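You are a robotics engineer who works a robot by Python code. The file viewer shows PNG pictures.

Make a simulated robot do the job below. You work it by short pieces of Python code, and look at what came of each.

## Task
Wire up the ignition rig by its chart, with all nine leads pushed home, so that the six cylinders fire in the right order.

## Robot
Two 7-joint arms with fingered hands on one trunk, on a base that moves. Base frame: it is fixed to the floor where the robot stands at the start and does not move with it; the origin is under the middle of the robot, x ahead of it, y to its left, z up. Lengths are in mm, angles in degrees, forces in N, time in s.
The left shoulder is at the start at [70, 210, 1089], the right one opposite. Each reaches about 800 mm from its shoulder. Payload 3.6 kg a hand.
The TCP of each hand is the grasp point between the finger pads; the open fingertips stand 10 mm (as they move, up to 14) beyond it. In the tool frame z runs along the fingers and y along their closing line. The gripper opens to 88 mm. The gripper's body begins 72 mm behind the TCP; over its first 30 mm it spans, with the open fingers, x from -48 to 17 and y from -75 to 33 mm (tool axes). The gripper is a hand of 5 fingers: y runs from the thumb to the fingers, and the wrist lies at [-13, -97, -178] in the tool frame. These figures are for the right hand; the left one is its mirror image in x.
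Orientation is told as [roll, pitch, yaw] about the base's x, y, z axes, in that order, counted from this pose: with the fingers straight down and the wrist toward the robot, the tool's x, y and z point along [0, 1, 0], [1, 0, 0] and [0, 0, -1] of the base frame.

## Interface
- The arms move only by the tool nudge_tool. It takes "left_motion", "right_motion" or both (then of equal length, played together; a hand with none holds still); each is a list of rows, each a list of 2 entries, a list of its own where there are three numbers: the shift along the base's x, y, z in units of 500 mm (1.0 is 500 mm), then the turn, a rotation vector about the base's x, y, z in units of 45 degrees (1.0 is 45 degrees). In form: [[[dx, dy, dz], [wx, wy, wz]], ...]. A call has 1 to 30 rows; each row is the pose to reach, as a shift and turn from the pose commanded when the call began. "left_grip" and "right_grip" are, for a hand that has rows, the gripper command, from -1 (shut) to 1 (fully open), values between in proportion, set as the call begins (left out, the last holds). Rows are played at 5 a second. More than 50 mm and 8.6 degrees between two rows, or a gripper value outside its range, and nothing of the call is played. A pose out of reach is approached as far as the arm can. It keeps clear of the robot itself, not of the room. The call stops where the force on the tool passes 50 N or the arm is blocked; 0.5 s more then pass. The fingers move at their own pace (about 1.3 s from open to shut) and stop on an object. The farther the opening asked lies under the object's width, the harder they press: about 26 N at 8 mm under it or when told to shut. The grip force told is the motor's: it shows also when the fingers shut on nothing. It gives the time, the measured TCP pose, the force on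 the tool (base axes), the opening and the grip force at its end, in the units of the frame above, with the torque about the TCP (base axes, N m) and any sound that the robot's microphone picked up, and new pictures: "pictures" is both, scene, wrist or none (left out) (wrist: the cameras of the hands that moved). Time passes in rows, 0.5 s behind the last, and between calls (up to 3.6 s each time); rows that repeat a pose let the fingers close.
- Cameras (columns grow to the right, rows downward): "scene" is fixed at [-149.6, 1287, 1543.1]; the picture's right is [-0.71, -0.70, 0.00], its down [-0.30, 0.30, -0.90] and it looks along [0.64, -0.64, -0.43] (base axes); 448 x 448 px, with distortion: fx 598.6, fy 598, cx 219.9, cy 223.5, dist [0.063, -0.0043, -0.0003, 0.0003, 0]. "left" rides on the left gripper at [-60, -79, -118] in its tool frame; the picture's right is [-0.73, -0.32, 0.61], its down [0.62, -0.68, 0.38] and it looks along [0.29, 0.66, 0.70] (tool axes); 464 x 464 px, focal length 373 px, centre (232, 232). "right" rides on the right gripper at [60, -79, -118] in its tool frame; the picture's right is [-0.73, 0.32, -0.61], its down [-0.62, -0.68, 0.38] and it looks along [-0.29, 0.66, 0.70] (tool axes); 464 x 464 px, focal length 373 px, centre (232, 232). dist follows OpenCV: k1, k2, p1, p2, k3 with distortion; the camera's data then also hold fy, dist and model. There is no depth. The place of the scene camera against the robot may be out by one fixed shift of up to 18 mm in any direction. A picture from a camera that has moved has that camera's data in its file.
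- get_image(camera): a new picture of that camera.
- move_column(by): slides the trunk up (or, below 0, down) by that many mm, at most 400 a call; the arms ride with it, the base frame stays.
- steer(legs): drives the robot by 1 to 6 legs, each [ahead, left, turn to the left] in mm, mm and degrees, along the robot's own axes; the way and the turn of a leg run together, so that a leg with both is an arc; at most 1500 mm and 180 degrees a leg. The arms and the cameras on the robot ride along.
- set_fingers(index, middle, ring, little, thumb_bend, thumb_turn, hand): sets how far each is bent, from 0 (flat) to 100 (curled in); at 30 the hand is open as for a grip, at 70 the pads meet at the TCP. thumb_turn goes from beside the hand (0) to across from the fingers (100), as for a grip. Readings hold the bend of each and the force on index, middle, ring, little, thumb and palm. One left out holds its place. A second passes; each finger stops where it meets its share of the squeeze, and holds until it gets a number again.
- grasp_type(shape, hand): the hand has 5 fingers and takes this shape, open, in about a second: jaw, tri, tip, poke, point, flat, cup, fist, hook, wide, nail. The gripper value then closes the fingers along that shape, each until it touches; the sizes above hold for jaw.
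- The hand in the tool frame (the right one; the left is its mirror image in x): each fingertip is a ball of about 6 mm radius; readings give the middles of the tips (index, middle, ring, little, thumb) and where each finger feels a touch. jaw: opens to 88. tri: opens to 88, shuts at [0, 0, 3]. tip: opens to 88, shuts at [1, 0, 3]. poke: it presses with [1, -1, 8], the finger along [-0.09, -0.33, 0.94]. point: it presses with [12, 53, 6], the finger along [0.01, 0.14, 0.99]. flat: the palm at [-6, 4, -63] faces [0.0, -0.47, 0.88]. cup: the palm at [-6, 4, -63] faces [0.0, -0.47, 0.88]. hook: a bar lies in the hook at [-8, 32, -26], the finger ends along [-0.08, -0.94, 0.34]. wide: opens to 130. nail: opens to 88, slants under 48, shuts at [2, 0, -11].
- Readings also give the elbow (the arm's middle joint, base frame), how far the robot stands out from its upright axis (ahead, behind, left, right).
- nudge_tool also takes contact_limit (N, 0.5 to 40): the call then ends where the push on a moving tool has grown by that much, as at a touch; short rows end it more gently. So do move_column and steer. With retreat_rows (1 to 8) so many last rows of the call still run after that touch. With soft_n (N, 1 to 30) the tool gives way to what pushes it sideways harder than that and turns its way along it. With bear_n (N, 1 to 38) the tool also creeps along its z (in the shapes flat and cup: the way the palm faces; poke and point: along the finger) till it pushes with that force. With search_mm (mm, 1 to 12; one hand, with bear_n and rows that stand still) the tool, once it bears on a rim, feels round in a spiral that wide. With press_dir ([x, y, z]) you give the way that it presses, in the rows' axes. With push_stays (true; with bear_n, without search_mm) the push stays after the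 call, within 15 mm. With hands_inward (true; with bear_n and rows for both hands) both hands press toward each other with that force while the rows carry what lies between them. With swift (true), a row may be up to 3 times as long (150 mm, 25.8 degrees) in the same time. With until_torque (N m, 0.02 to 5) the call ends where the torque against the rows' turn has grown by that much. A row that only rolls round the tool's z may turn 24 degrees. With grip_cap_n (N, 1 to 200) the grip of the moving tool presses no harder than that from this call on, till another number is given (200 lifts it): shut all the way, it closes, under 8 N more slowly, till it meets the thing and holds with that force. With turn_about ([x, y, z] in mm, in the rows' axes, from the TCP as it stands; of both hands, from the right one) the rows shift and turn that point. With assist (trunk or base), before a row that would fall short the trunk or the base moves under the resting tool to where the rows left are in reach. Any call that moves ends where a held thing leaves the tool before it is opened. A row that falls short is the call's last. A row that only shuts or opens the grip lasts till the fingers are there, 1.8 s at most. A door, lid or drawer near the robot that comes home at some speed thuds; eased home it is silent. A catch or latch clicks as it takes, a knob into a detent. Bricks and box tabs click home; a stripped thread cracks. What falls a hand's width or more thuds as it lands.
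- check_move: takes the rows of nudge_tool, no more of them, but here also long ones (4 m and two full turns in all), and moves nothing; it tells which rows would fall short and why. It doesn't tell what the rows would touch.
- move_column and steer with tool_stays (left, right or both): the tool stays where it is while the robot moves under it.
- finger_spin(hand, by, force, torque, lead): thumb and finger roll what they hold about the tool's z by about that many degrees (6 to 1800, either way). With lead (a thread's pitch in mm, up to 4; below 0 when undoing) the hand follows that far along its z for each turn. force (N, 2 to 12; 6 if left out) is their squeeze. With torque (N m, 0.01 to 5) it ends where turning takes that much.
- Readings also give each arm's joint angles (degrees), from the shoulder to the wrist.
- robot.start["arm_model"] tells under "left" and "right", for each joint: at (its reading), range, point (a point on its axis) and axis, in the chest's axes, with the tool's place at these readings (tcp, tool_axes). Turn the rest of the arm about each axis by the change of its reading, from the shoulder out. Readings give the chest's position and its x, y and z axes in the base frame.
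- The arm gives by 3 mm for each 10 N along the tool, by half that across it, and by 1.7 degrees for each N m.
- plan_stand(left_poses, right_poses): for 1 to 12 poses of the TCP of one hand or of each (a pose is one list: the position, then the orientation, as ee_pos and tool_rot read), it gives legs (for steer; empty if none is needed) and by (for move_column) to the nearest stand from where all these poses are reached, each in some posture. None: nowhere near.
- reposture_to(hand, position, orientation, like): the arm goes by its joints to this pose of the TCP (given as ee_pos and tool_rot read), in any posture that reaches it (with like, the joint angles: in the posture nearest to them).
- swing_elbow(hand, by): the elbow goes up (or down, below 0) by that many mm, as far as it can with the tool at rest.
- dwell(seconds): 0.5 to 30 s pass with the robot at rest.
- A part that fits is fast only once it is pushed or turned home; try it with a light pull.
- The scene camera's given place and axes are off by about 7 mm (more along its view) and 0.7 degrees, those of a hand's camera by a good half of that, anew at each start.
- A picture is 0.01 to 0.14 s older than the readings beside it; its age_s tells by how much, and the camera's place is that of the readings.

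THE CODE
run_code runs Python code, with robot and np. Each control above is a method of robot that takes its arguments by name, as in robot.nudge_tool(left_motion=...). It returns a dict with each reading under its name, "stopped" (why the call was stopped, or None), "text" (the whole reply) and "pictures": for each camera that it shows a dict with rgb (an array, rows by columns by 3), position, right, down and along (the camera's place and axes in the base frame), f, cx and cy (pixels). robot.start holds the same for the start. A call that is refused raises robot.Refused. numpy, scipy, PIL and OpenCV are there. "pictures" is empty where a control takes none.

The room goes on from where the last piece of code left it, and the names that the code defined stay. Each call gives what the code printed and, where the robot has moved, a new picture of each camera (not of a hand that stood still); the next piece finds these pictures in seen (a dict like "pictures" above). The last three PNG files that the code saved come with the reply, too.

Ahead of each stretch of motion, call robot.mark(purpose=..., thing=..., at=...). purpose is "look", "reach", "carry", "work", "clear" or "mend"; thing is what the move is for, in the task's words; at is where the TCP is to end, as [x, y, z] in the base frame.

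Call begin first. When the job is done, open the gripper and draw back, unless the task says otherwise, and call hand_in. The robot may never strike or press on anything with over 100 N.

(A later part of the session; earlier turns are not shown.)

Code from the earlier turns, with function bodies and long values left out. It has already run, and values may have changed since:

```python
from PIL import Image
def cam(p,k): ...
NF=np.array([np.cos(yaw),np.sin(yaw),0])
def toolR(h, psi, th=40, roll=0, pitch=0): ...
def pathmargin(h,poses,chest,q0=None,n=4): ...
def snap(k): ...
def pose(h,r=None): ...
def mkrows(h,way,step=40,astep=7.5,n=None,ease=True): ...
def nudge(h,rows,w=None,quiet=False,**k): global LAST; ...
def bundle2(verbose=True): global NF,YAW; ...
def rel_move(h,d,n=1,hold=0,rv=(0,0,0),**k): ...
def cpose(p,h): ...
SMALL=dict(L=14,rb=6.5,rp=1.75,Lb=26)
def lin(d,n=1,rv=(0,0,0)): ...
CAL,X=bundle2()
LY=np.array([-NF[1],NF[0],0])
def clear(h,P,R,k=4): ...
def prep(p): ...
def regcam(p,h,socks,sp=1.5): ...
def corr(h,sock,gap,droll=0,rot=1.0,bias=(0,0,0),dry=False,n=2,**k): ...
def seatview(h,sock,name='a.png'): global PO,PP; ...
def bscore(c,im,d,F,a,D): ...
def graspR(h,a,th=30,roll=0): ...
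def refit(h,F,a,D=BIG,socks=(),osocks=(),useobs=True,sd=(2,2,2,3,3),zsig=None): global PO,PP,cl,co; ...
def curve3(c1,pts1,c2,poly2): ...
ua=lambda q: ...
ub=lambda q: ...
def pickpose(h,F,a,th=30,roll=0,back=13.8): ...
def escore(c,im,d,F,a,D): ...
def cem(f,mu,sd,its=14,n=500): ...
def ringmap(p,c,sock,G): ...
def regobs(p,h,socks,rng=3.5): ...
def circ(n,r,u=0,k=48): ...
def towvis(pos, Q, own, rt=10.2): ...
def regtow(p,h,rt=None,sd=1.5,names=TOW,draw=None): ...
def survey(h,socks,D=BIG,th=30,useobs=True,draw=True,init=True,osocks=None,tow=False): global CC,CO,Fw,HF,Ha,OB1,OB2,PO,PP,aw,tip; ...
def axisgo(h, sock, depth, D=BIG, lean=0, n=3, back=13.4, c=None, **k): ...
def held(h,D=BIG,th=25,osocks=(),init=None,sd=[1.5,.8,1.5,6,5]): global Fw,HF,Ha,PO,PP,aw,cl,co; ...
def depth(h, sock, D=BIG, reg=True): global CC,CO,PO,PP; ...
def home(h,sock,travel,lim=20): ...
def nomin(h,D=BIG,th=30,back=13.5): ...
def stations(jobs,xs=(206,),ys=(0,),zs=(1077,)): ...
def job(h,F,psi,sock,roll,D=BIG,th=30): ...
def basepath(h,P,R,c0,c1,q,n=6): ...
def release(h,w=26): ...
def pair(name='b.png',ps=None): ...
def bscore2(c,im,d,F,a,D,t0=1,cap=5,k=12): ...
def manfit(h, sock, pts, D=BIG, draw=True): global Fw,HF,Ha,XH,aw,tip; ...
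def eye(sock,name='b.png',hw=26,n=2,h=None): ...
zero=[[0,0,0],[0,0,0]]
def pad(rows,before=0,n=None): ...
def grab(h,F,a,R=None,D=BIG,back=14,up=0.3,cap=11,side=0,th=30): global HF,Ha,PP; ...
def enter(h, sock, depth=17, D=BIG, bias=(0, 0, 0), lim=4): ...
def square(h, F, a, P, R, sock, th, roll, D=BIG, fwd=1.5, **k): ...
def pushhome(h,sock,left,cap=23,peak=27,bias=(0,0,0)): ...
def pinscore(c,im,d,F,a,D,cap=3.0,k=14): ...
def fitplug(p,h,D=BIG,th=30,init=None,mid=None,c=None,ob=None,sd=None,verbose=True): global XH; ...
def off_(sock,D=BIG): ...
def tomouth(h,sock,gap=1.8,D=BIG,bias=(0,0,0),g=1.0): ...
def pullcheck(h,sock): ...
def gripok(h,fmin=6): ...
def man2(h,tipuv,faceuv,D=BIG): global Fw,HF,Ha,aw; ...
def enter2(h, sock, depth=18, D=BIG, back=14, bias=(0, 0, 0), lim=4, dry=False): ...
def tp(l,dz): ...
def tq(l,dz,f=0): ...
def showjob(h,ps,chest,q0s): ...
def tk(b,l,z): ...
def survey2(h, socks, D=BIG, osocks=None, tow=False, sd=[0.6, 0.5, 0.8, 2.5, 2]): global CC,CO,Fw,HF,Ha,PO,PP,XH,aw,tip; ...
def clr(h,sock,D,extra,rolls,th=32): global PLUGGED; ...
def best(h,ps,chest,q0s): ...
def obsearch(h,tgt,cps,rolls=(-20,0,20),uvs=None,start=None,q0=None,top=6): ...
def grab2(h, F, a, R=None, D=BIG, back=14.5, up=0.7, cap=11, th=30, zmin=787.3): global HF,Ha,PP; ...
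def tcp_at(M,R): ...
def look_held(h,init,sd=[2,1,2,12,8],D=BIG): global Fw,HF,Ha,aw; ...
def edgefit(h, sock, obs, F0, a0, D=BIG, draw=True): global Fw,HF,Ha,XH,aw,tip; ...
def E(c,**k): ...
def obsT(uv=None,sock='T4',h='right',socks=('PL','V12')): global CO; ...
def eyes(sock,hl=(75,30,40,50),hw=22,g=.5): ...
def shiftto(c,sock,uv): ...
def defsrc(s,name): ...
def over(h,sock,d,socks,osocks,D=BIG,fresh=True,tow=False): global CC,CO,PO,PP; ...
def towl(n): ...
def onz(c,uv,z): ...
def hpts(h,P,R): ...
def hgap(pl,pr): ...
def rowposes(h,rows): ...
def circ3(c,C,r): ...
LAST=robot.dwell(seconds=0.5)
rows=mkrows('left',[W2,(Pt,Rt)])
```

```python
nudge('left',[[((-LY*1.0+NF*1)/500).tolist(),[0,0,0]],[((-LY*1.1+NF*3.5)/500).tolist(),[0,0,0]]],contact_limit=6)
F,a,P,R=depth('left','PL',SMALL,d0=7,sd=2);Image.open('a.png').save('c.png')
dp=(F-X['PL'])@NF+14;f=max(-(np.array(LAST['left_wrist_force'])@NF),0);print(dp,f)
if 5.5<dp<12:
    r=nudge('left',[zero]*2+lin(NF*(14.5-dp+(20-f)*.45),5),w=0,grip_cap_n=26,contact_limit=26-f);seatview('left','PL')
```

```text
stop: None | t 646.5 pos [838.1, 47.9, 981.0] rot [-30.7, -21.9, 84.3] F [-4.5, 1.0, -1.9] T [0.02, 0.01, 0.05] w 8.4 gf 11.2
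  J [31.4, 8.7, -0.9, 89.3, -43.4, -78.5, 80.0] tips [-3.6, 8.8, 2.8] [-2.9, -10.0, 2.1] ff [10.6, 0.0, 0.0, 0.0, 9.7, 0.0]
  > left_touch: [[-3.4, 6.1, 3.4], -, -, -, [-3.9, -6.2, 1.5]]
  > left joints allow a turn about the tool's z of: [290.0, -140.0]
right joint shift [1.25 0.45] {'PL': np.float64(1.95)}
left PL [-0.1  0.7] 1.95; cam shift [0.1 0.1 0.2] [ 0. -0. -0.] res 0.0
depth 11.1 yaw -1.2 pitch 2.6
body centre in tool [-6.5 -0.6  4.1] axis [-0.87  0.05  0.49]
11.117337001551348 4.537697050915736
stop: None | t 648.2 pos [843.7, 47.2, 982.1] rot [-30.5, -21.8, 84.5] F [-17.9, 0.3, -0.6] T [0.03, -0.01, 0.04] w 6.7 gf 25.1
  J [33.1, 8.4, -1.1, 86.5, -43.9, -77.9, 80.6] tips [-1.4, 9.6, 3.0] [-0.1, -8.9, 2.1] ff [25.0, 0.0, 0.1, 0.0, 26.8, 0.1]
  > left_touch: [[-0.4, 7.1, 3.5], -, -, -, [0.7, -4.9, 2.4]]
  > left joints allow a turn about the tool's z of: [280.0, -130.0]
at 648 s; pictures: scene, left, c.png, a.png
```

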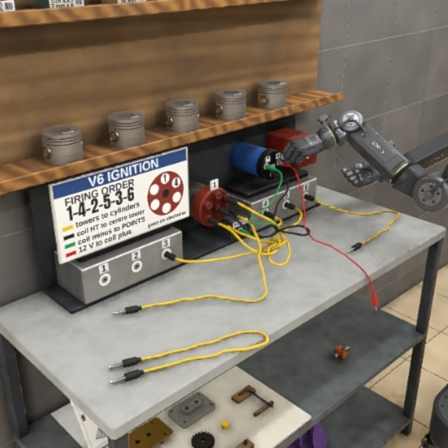

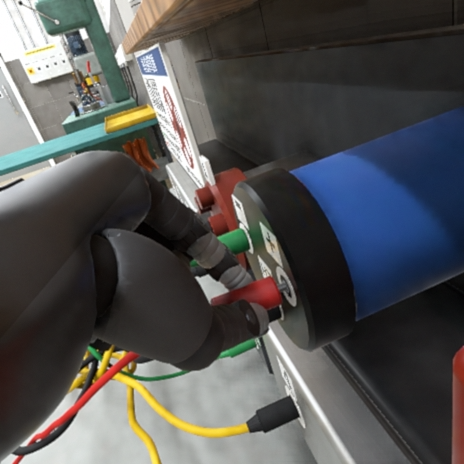

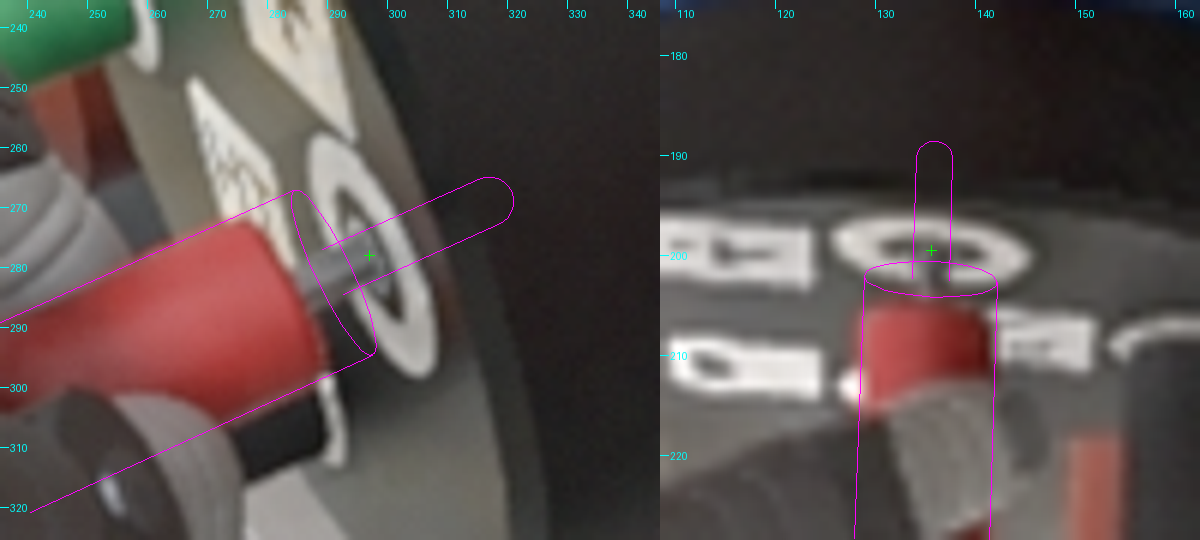

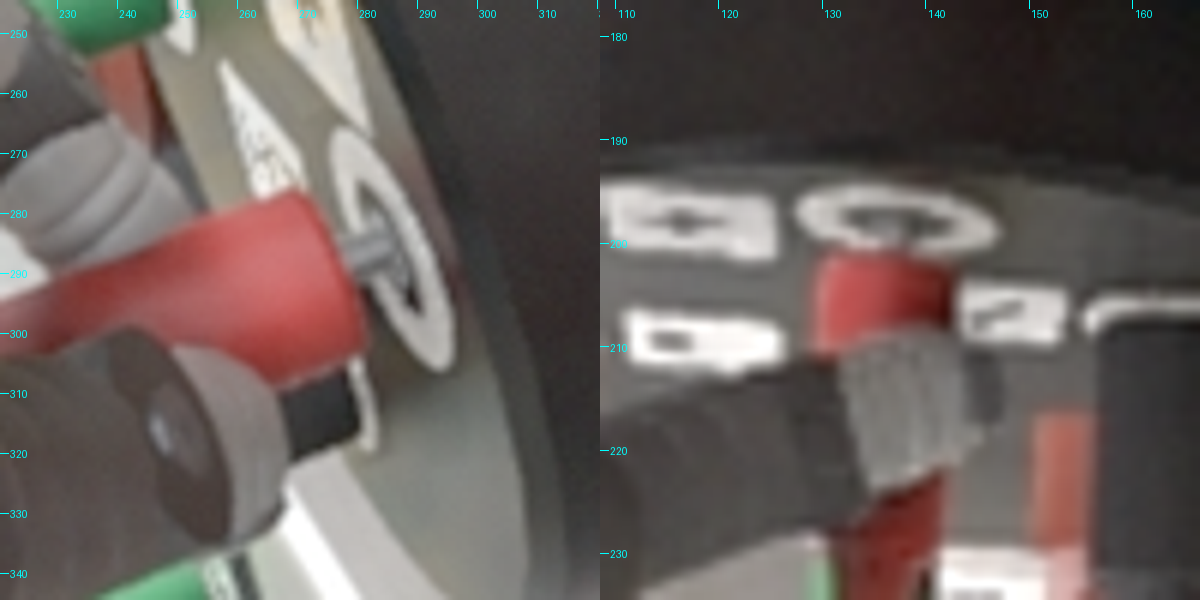

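```python
r=nudge('left',lin(NF*5.5,3),contact_limit=9);seatview('left','PL')
```

```text
stop: None | t 649.2 pos [848.2, 45.9, 983.6] rot [-30.5, -21.7, 84.8] F [-18.8, -0.3, 1.6] T [-0.04, 0.0, 0.17] w 7.1 gf 26.0
  J [34.1, 8.2, -1.2, 84.7, -44.3, -77.6, 81.3] tips [-1.4, 9.6, 3.0] [4.8, -9.0, 0.3] ff [25.1, 0.0, 0.0, 0.0, 26.6, 0.0]
  > left_touch: [[-1.5, 6.8, 3.4], -, -, -, [5.1, -4.9, 1.1]]
  > left joints allow a turn about the tool's z of: [270.0, -130.0]
at 649 s; pictures: scene, left, a.png
```

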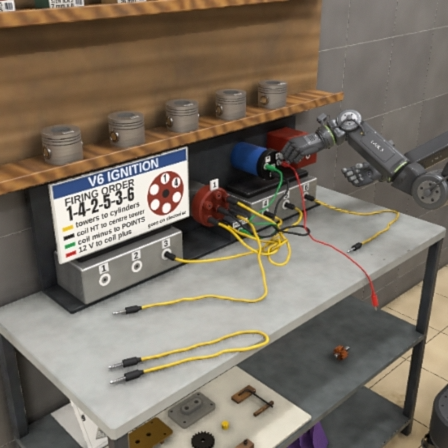

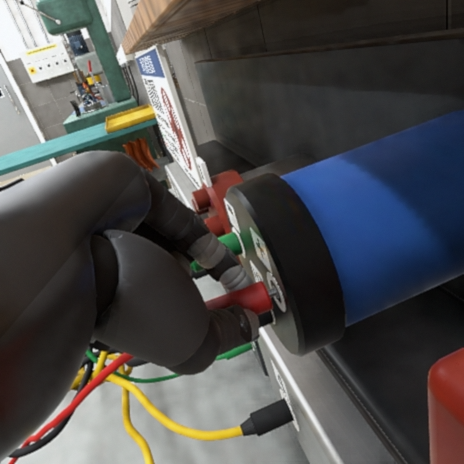

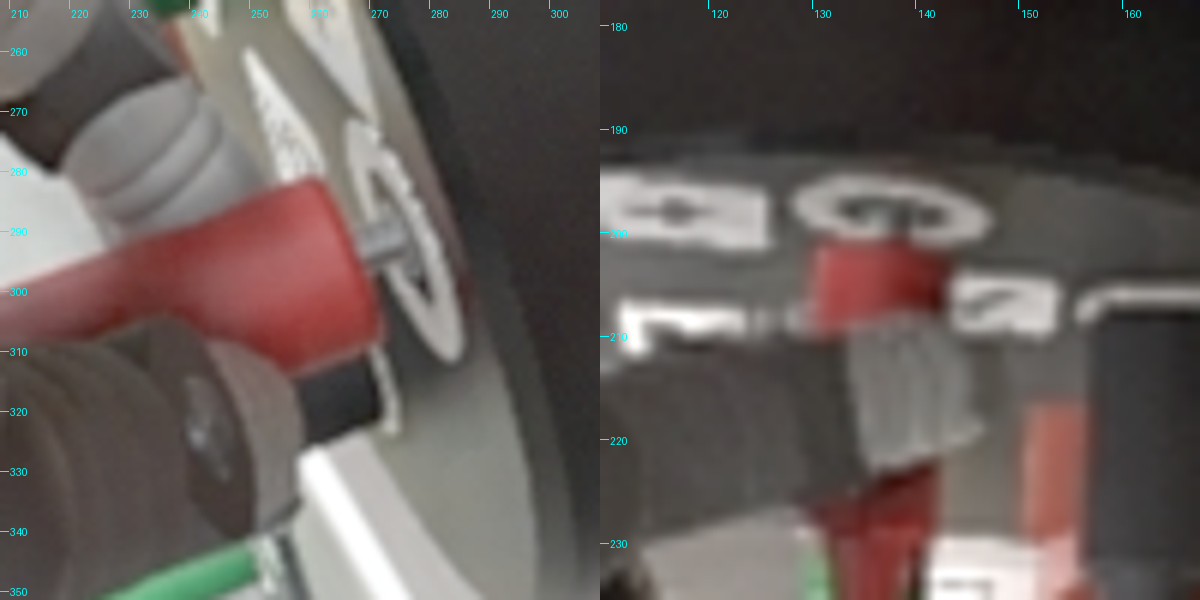

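```python
over('left','PL',10,['PL'],['PL','V12'],D=SMALL)
```

```text
left PL [-0.7 -3. ] 1.64; cam shift [-0.2 -0.7 -1. ] [-0.02  0.01  0.  ] res 0.1
right joint shift [-1.55 -1.05] {'PL': np.float64(1.61), 'V12': np.float64(1.82)}
at 649 s; pictures: b.png, c.png
```

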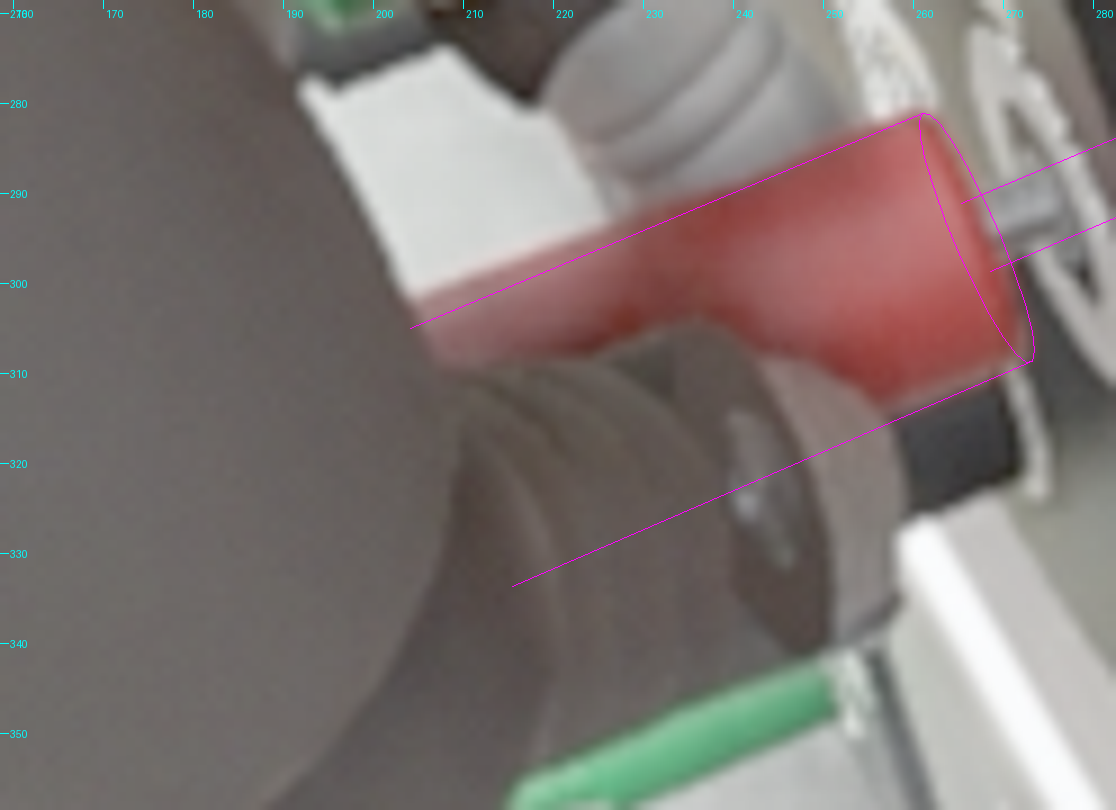

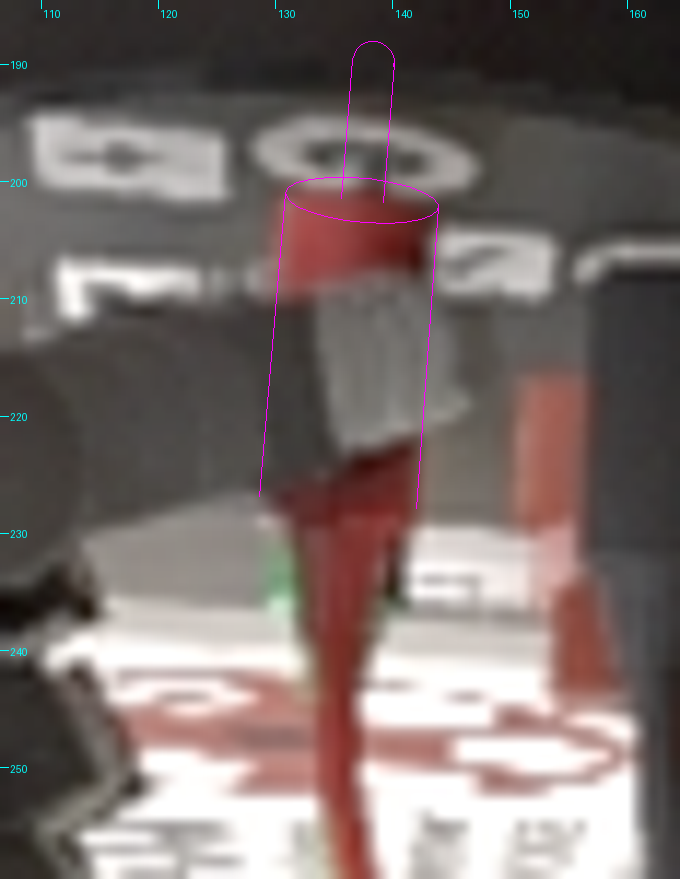

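```python
robot.mark(purpose='mend',thing='pinch on the red plug in the plus socket',at=(X['PL']-NF*22).round().tolist())
rel_move('left',-NF*8,n=2,quiet=True);print(LAST['left_wrist_force'],LAST['left_fingertips'][0],LAST['left_fingertips'][4])
Rn=toolR('left',YAW+7,34,-22);Pn=X['PL']-NF*21-Rn@np.array([0,-.4,2.8])
print(clear('left',Pn+NF*10,Rn),pathmargin('left',[pose('left'),(Pn,Rn)],np.array(LAST['chest position']),q0=np.array(LAST['left_joint angles'])))
PP=snap('left');CC=regcam(PP,'left',['PL'])[0];off=CC.pos-cam(PP,'left').pos
rows=mkrows('left',[(Pn-off+pose('left')[0]-cpose(PP,'left')[0],Rn)],n=2);print(np.array(rows[-1][0])*500,np.array(rows[-1][1])*45)
ck=robot.check_move(left_motion=rows)['text'];print(ck[:200])
if ck.startswith('every'):
    nudge('left',[zero]*2+rows,w=18)
    over('left','PL',10,['PL'],['PL','V12'],D=SMALL)
    P,R=cpose(PP,'left');P=P+CC.pos-cam(PP,'left').pos;print(R.T@(X['PL']-NF*21-P),R.T@NF)
```

```text
[-5.4, 1.3, 3.3] [-1.4, 9.6, 3.0] [2.8, -9.6, 1.0]
[(14, 'pip1', 'coil'), (27, 'pip2', 'coil'), (27, 'pip2', 'plugMI'), (32, 'th2', 'coil')] [(np.float64(14.416207089511218), array([ 34.,  -5.,  14.,  86., -55., -67.,  71.])), (np.float64(13.416740475034842), array([ 36.,  -9.,  17.,  83., -67., -68.,  81.]))]
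left PL [-1.6 -1.1] 1.69; cam shift [ 0.4 -0.5 -0.5] [-0.01 -0.   -0.01] res 0.0
[-6.63104939  0.88777507 -0.84644684] [-0.02549438 -2.96988846  9.01531127]
every row is in reach
left fingertips at the last pose, as now bent (base frame): [[842.0, 57.0, 981.0], [808.0, 29.0, 1014.0], [793.0, 28.0, 1010.0], [783.0, 27.0, 1007.0], [839.0, 40.0, 974.0]]
stop: None | t 653.4 pos [839.6, 48.2, 980.5] rot [-34.1, -22.1, 94.6] F [0.0, 0.6, 0.5] T [0.01, 0.01, -0.02] w 19.1 gf 0.0
  J [34.1, 3.7, 1.1, 83.6, -54.5, -79.4, 88.3] tips [-0.2, 15.4, 2.8] [-0.1, -15.5, 1.6] ff [0.0, 0.0, 0.0, 0.0, 0.0, 0.0]
  > left joints allow a turn about the tool's z of: [300.0, -130.0]
left PL [ 1.3 -0.2] 1.53; cam shift [-0.5  0.1 -0. ] [0.   0.   0.01] res 0.0
right joint shift [-0.  -1.4] {'PL': np.float64(1.78), 'V12': np.float64(1.84)}
[0.07231847 0.98222851 1.05614849] [-0.84627073 -0.11121026  0.52101645]
at 653 s; pictures: scene, left, b.png, c.png
```

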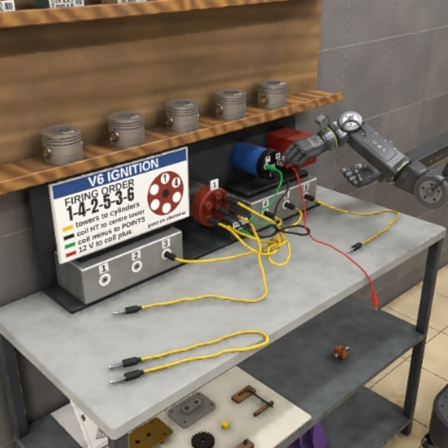

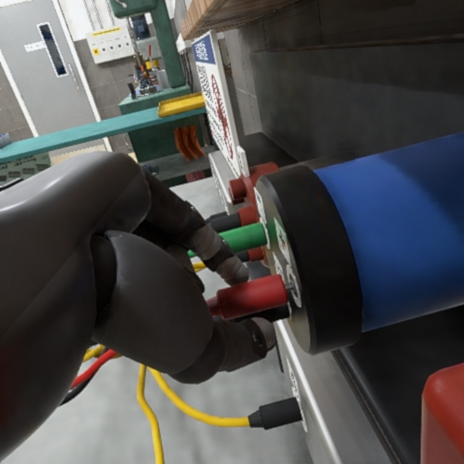

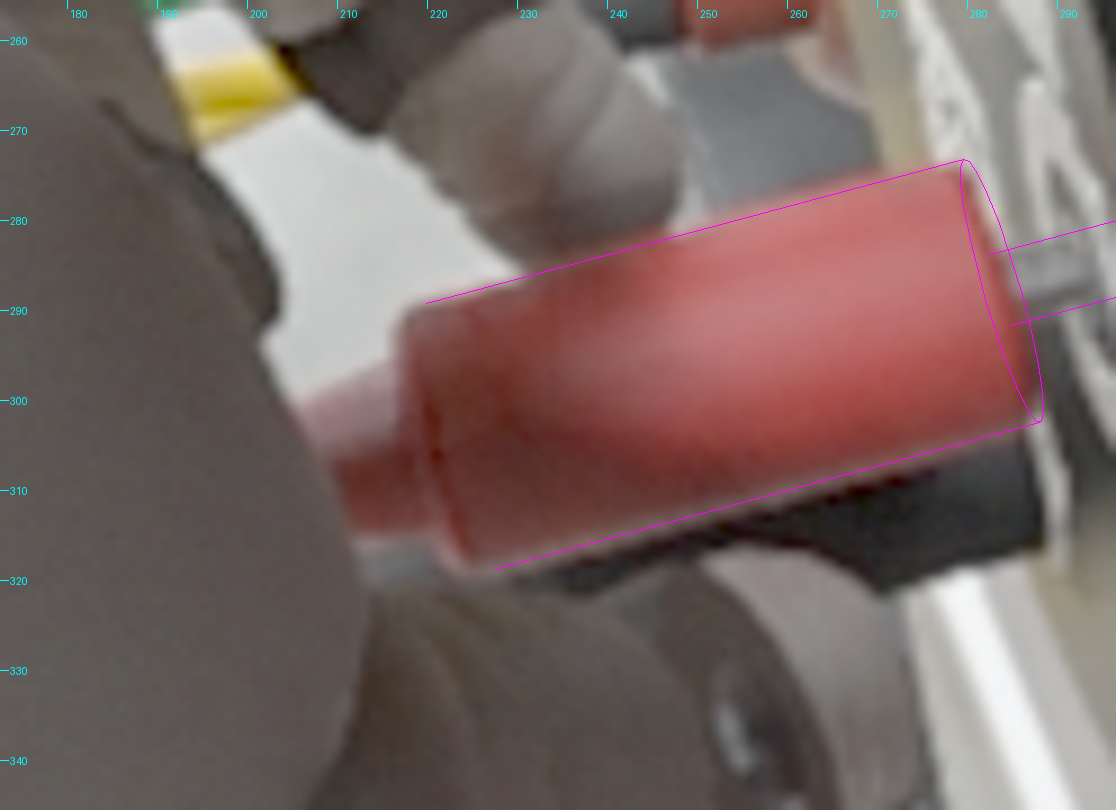

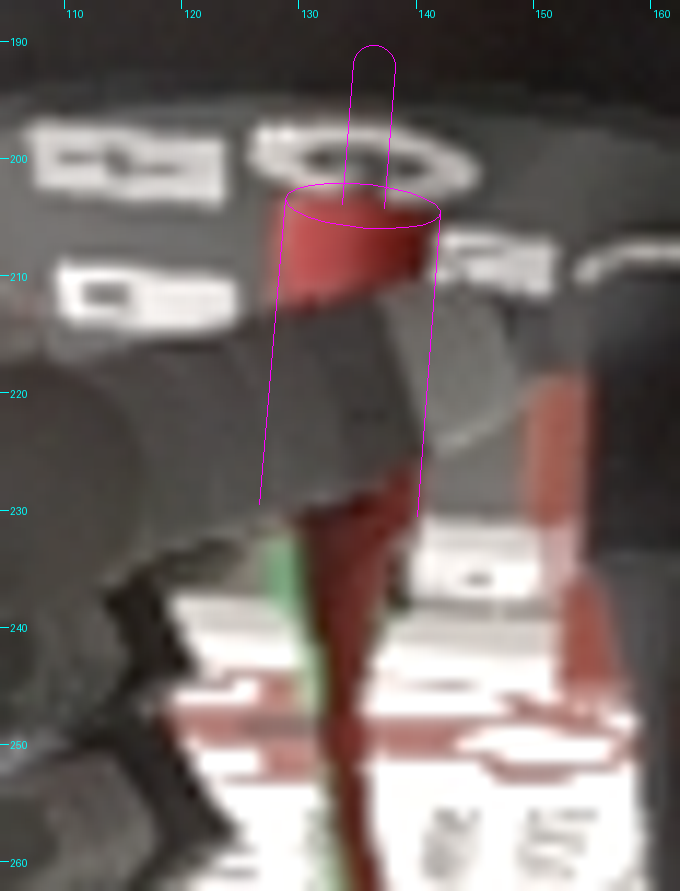

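```python
robot.mark(purpose='work',thing='red plug into the plus of the coil',at=(X['PL']-NF*14).round().tolist())
rel_move('left',R@np.array([.07,1.1,-1.7]),n=1,hold=3,w=0,grip_cap_n=28)
if gripok('left',12):
    f=max(-(np.array(LAST['left_wrist_force'])@NF),0)
    r=nudge('left',lin(NF*14.5,5),contact_limit=27-f);seatview('left','PL')
```

```text
stop: None | t 654.7 pos [840.1, 47.4, 980.9] rot [-34.1, -22.1, 94.6] F [0.6, 0.8, 0.0] T [0.02, -0.04, 0.03] w 6.6 gf 26.2
  J [34.0, 2.7, 2.3, 84.0, -55.6, -78.7, 87.4] tips [-1.0, 7.8, 3.1] [1.0, -9.2, 2.2] ff [24.3, 0.0, 0.0, 0.1, 24.6, 0.0]
  > left_touch: [[-0.9, 5.8, 3.5], -, -, -, [-0.3, -5.6, 1.6]]
  > left joints allow a turn about the tool's z of: [300.0, -130.0]
stop: None | t 656.3 pos [847.0, 48.1, 982.7] rot [-33.8, -22.0, 94.9] F [-19.2, -1.6, -1.9] T [0.0, 0.02, 0.11] w 6.0 gf 26.2
  J [36.6, 2.5, 2.2, 79.7, -56.2, -78.4, 88.8] tips [-1.0, 7.8, 3.1] [6.1, -7.8, 1.2] ff [22.7, 0.0, 0.1, 0.0, 27.0, 0.0]
  > left_touch: [[-0.3, 5.5, 2.7], -, -, -, [6.5, -5.5, 0.9]]
  > left joints allow a turn about the tool's z of: [290.0, -120.0]
at 656 s; pictures: scene, left, a.png
```

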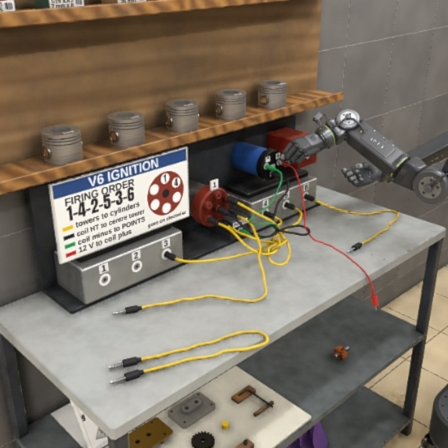

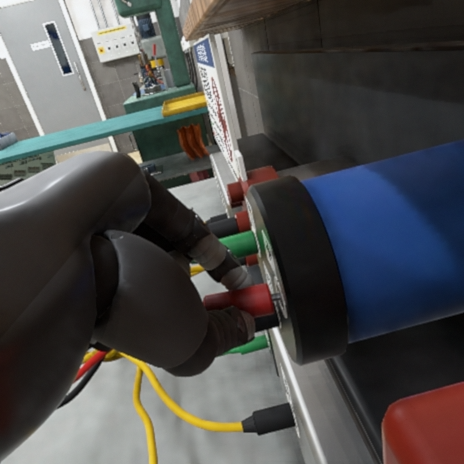

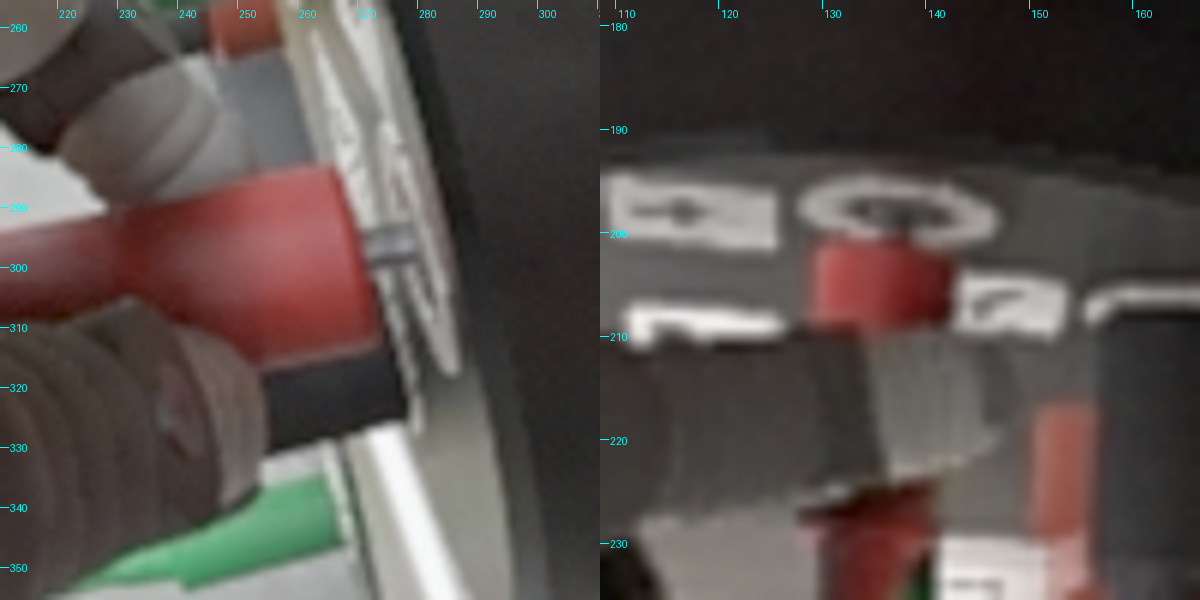

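```python
over('left','PL',10,['PL'],['PL','V12'],D=SMALL);pair('a.png')
```

```text
left PL [ 0.2 -4.9] 0.93; cam shift [-0.7 -1.  -1.5] [-0.03  0.01  0.01] res 0.1
right joint shift [-0.65 -0.9 ] {'PL': np.float64(1.59), 'V12': np.float64(1.63)}
at 656 s; pictures: b.png, c.png, a.png
```

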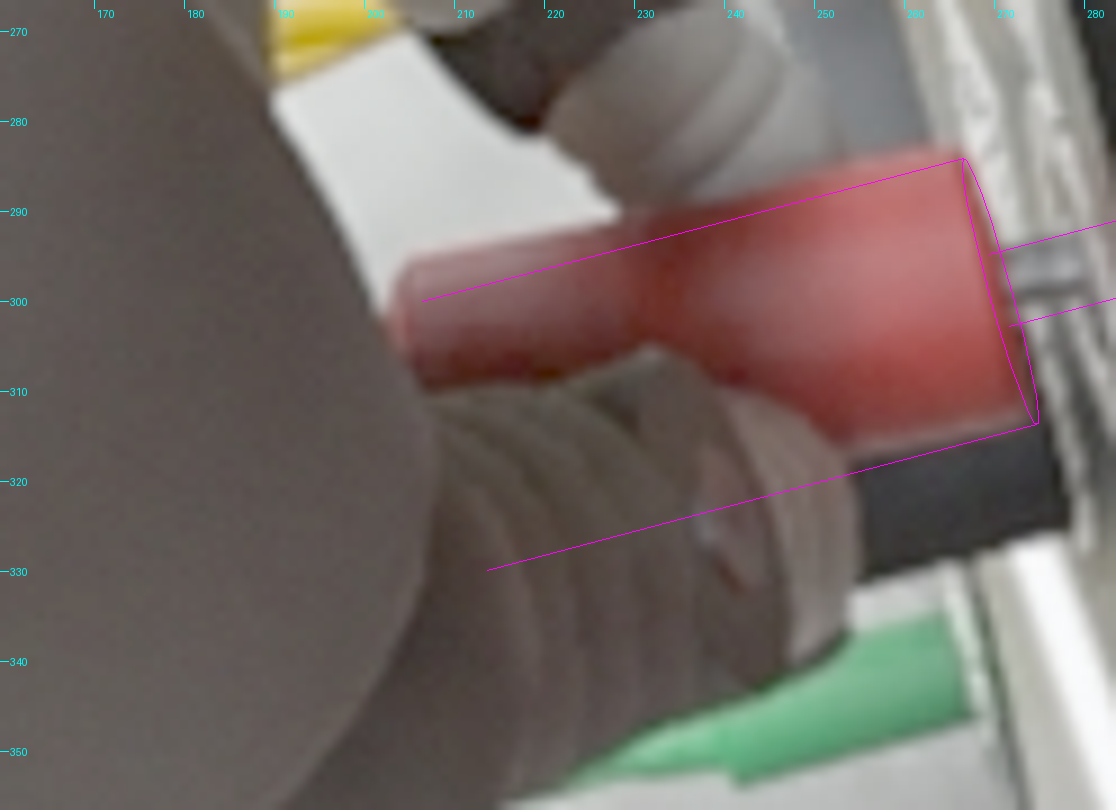

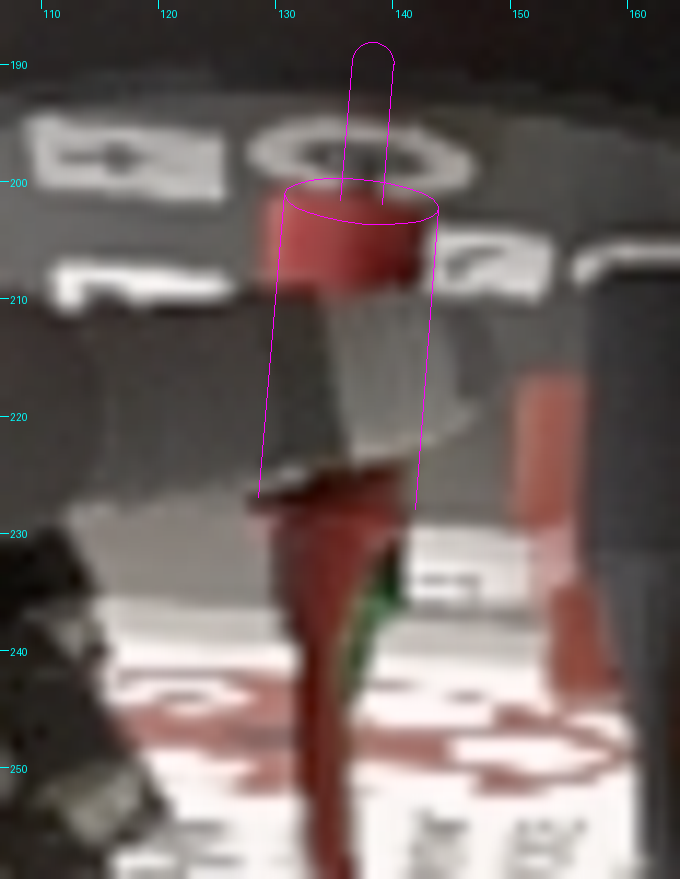

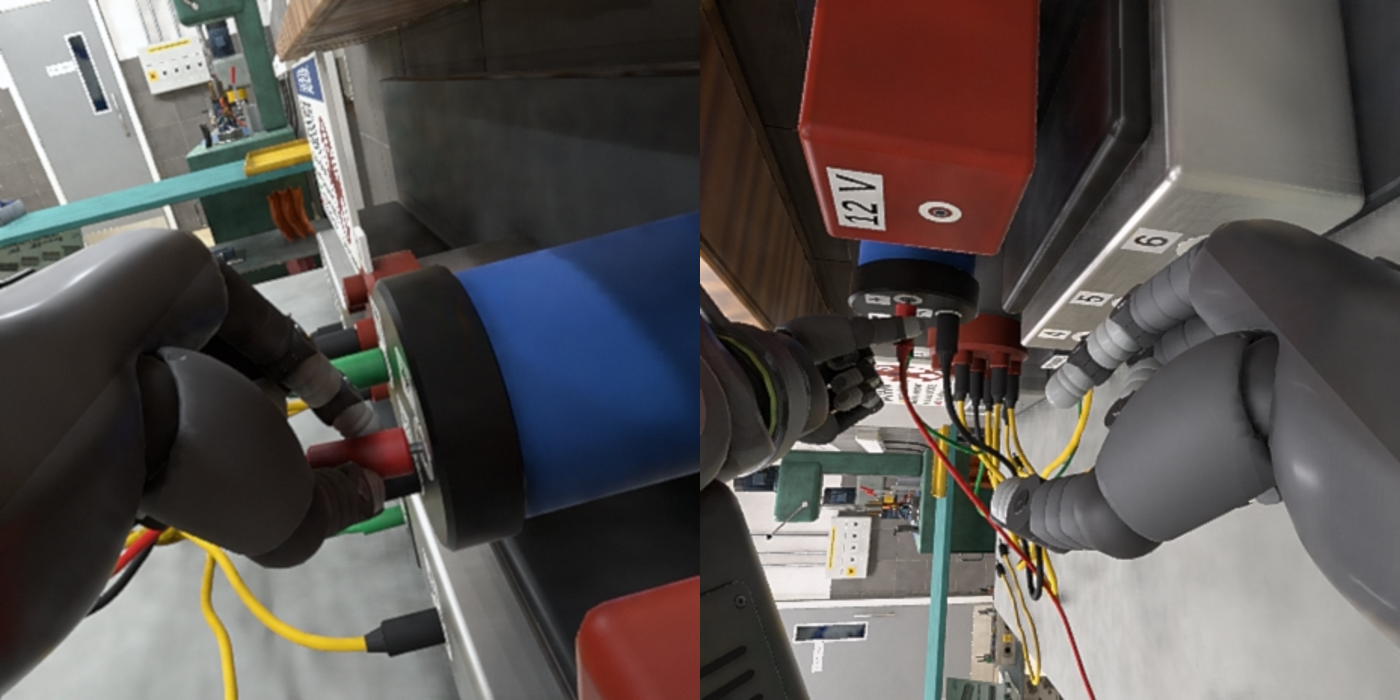

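```python
r=nudge('left',lin(-LY*3+np.array([0,0,-.9])+NF*2,3),contact_limit=10)
over('left','PL',10,['PL'],['PL','V12'],D=SMALL)
```

```text
stop: None | t 657.2 pos [848.1, 47.0, 981.7] rot [-34.1, -22.1, 95.2] F [-17.4, 1.8, 4.2] T [0.01, -0.04, 0.19] w 5.8 gf 25.9
  J [36.9, 2.4, 2.1, 79.0, -56.6, -78.3, 89.4] tips [-1.1, 9.6, 2.6] [9.0, -7.1, -0.5] ff [25.1, 0.1, 0.0, 0.1, 23.8, 0.1]
  > left_touch: [[0.3, 6.2, 2.6], -, -, -, [7.7, -4.0, -0.1]]
  > left joints allow a turn about the tool's z of: [290.0, -110.0]
left PL [-0.2 -1.6] 0.82; cam shift [-0.1 -0.4 -0.5] [-0.01  0.    0.  ] res 0.0
right joint shift [-0.55 -0.8 ] {'PL': np.float64(1.61), 'V12': np.float64(1.72)}
at 657 s; pictures: scene, b.png, c.png
```

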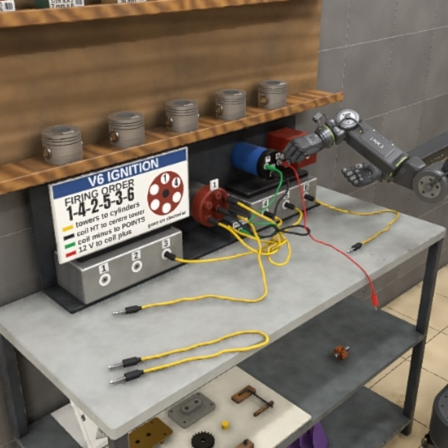

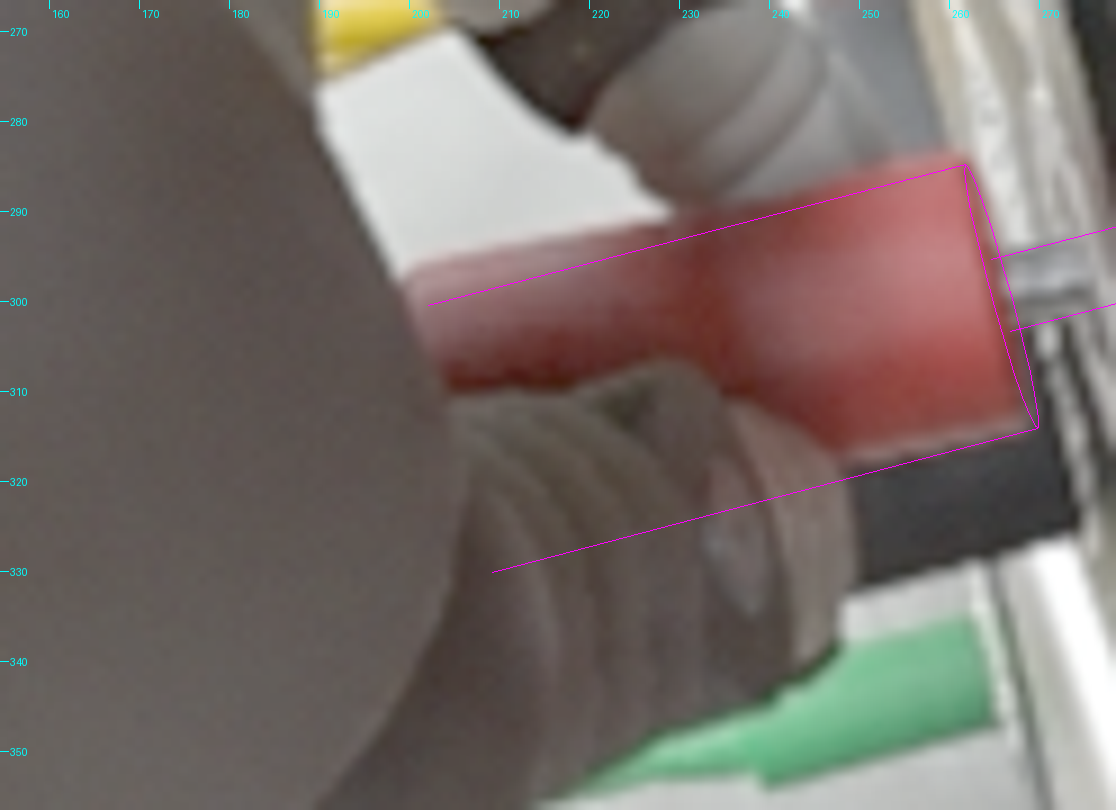

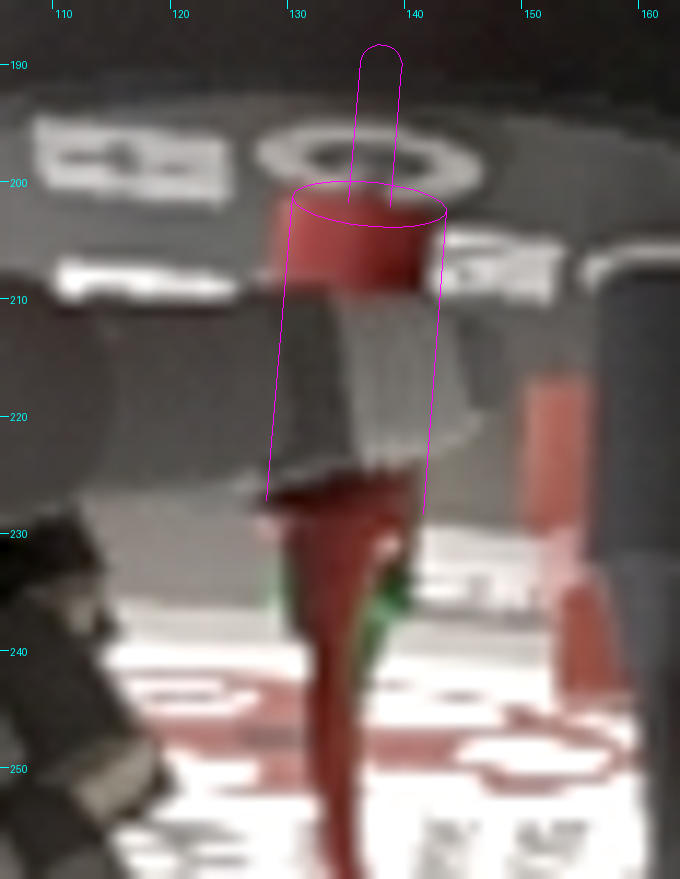

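```python
robot.mark(purpose='mend',thing='pinch on the red plug in the plus socket',at=(X['PL']-NF*22).round().tolist())
Rn=toolR('left',YAW+3,57,-22);Pn=X['PL']-NF*20.5-Rn@np.array([0,-.4,2.8])
print(clear('left',Pn+NF*10,Rn,5),pathmargin('left',[pose('left'),(Pn,Rn)],np.array(LAST['chest position']),q0=np.array(LAST['left_joint angles'])))
rel_move('left',-NF*9+LY*1+[0,0,.8],n=2,quiet=True);print(LAST['left_wrist_force'],LAST['left_fingertips'][0],LAST['left_fingertips'][4])
PP=snap('left')
rows=mkrows('left',[(Pn+[.4,0,1.2]+pose('left')[0]-cpose(PP,'left')[0],Rn)],n=4);print(np.array(rows[-1][0])*500,np.array(rows[-1][1])*45)
ck=robot.check_move(left_motion=rows)['text'];print(ck[:200])
if ck.startswith('every'):
    nudge('left',[zero]*2+rows,w=20)
    over('left','PL',10,['PL'],['PL','V12'],D=SMALL)
    P,R=cpose(PP,'left');P=P+CC.pos-cam(PP,'left').pos;print(R.T@(X['PL']-NF*20.5-P),R.T@NF)
```

```text
[(18, 'pip4', 'plugHT'), (20, 'pip3', 'plugMI'), (21, 'pip1', 'coil'), (21, 'pip2', 'plugMI'), (22, 'k4', 'plugMI')] [(np.float64(13.317752019546802), array([ 39.,  -8.,  16.,  78., -68., -68.,  84.])), (np.float64(26.46270785848239), array([ 22.,   3.,   7.,  92., -53., -52., 100.]))]
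[-2.8, 1.9, 2.1] [-1.1, 9.6, 2.6] [6.0, -8.5, 1.0]
[-6.6568527  -0.47325772  0.47497717] [  0.92388713 -21.2299699  -12.83149677]
every row is in reach
left fingertips at the last pose, as now bent (base frame): [[843.0, 54.0, 984.0], [795.0, 36.0, 1001.0], [782.0, 37.0, 991.0], [773.0, 38.0, 985.0], [837.0, 40.0, 973.0]]
stop: None | t 660.6 pos [840.0, 45.6, 982.1] rot [-56.5, -21.9, 90.1] F [0.0, -0.3, 0.6] T [0.01, -0.03, 0.0] w 23.1 gf 0.0
  J [20.8, 11.9, -1.7, 94.4, -47.5, -60.3, 105.5] tips [0.2, 16.0, 2.5] [-0.6, -17.4, 2.1] ff [0.0, 0.0, 0.0, 0.0, 0.1, 0.0]
  > left joints allow a turn about the tool's z of: [340.0, -230.0]
left PL [-1.1 -3.6] 1.94; cam shift [ 0.2 -1.  -1.2] [-0.02  0.01 -0.01] res 0.1
right joint shift [-1.4  -1.15] {'PL': np.float64(1.84), 'V12': np.float64(1.87)}
[1.16516547 1.08579015 3.1094567 ] [-0.56409337 -0.04096977  0.82469397]
at 661 s; pictures: scene, left, b.png, c.png
```

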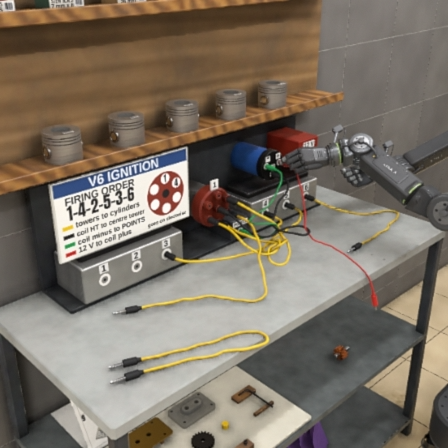

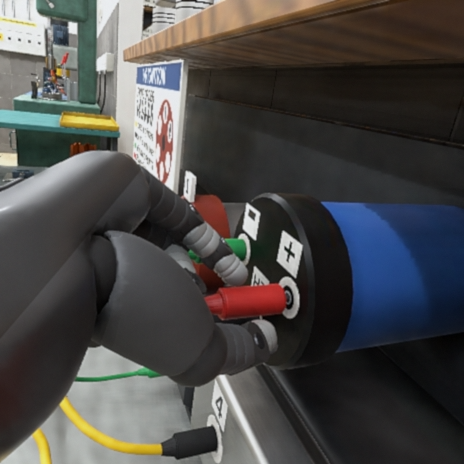

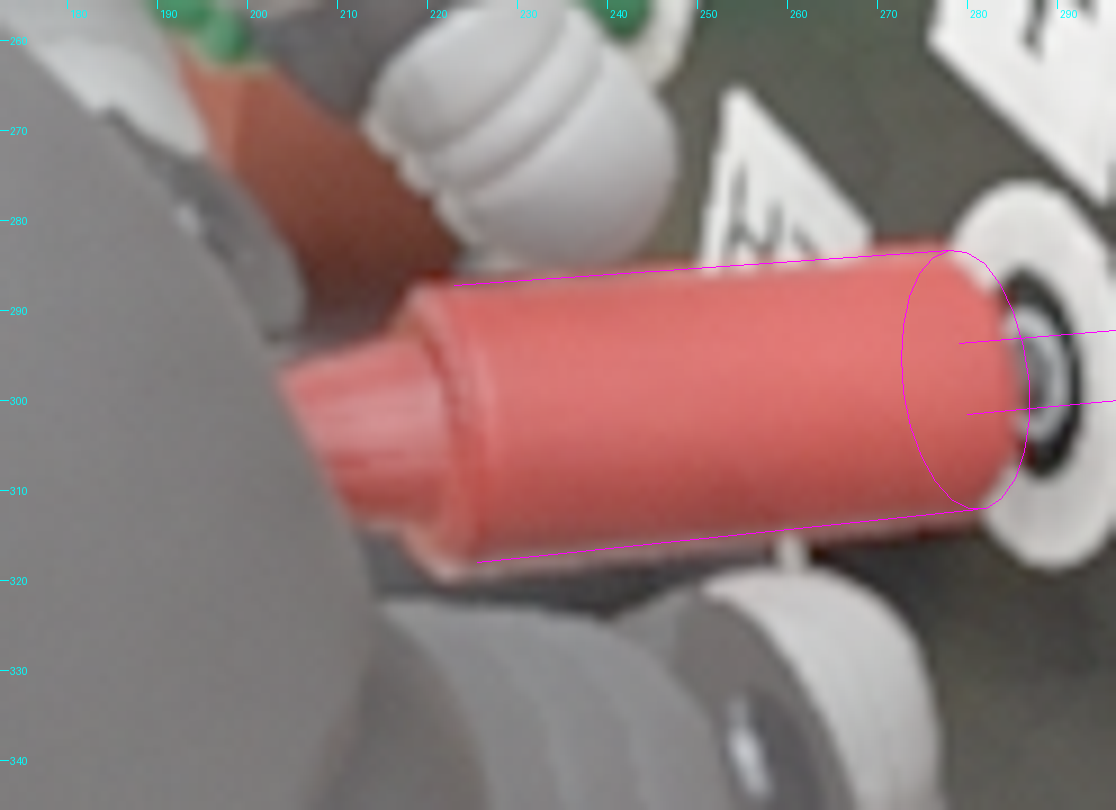

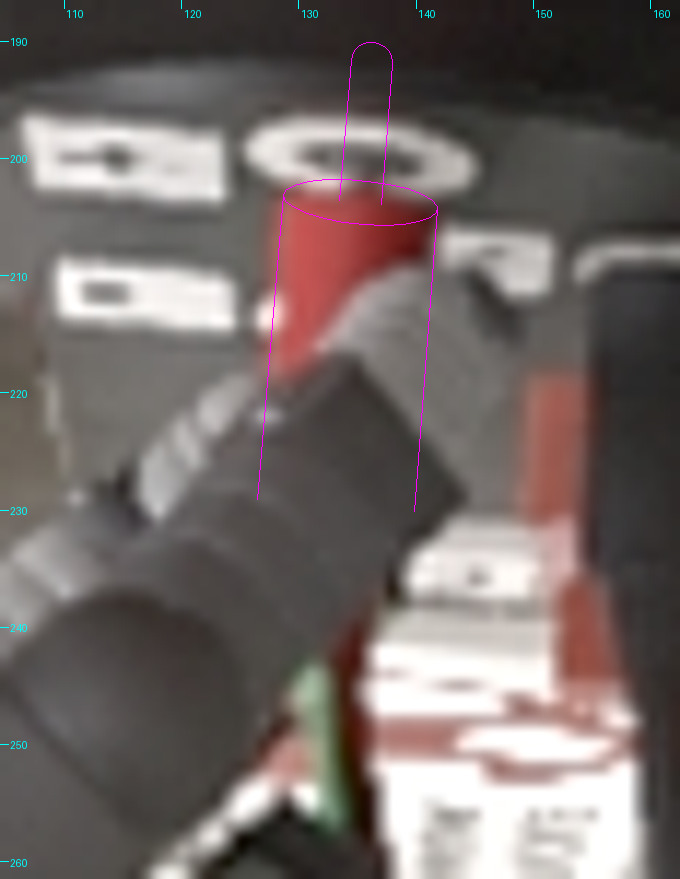

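```python
robot.mark(purpose='work',thing='red plug into the plus of the coil',at=(X['PL']-NF*14).round().tolist())
rel_move('left',R@np.array([.3,.4,0]),n=1,hold=3,w=0,grip_cap_n=28)
if gripok('left',12):
    f=max(-(np.array(LAST['left_wrist_force'])@NF),0)
    r=nudge('left',lin(NF*14.5-LY*.5,5),contact_limit=29-f);over('left','PL',13,['PL'],['PL','V12'],D=SMALL)
```

```text
stop: None | t 662.7 pos [840.4, 46.1, 982.0] rot [-56.6, -21.9, 90.2] F [0.2, 1.1, -0.8] T [0.01, -0.01, 0.06] w 6.2 gf 26.0
  J [20.9, 11.9, -1.7, 94.2, -47.6, -60.3, 105.5] tips [-0.7, 10.5, 3.1] [-0.7, -7.8, 2.1] ff [23.9, 0.0, 0.0, 0.0, 23.6, 0.1]
  > left_touch: [[0.2, 7.1, 2.5], -, -, -, [0.0, -4.9, 1.8]]
  > left joints allow a turn about the tool's z of: [340.0, -230.0]
stop: None | t 664.1 pos [845.6, 45.1, 983.5] rot [-56.6, -22.0, 90.6] F [-17.7, -3.8, 1.4] T [-0.02, -0.04, 0.1] w 6.1 gf 26.4
  J [22.9, 11.3, -1.9, 91.2, -48.6, -59.9, 106.2] tips [-0.7, 10.5, 3.1] [5.0, -6.9, 0.9] ff [23.9, 0.1, 0.0, 0.0, 26.7, 0.0]
  > left_touch: [[0.1, 7.1, 3.8], -, -, -, [3.4, -3.7, 0.9]]
  > left joints allow a turn about the tool's z of: [350.0, -240.0]
left PL [2.6 2.4] 1.59; cam shift [-0.8  1.   0.7] [0.02 0.   0.02] res 0.1
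right joint shift [-1.55  0.05] {'PL': np.float64(1.46), 'V12': np.float64(1.96)}
at 664 s; pictures: scene, left, b.png, c.png
```

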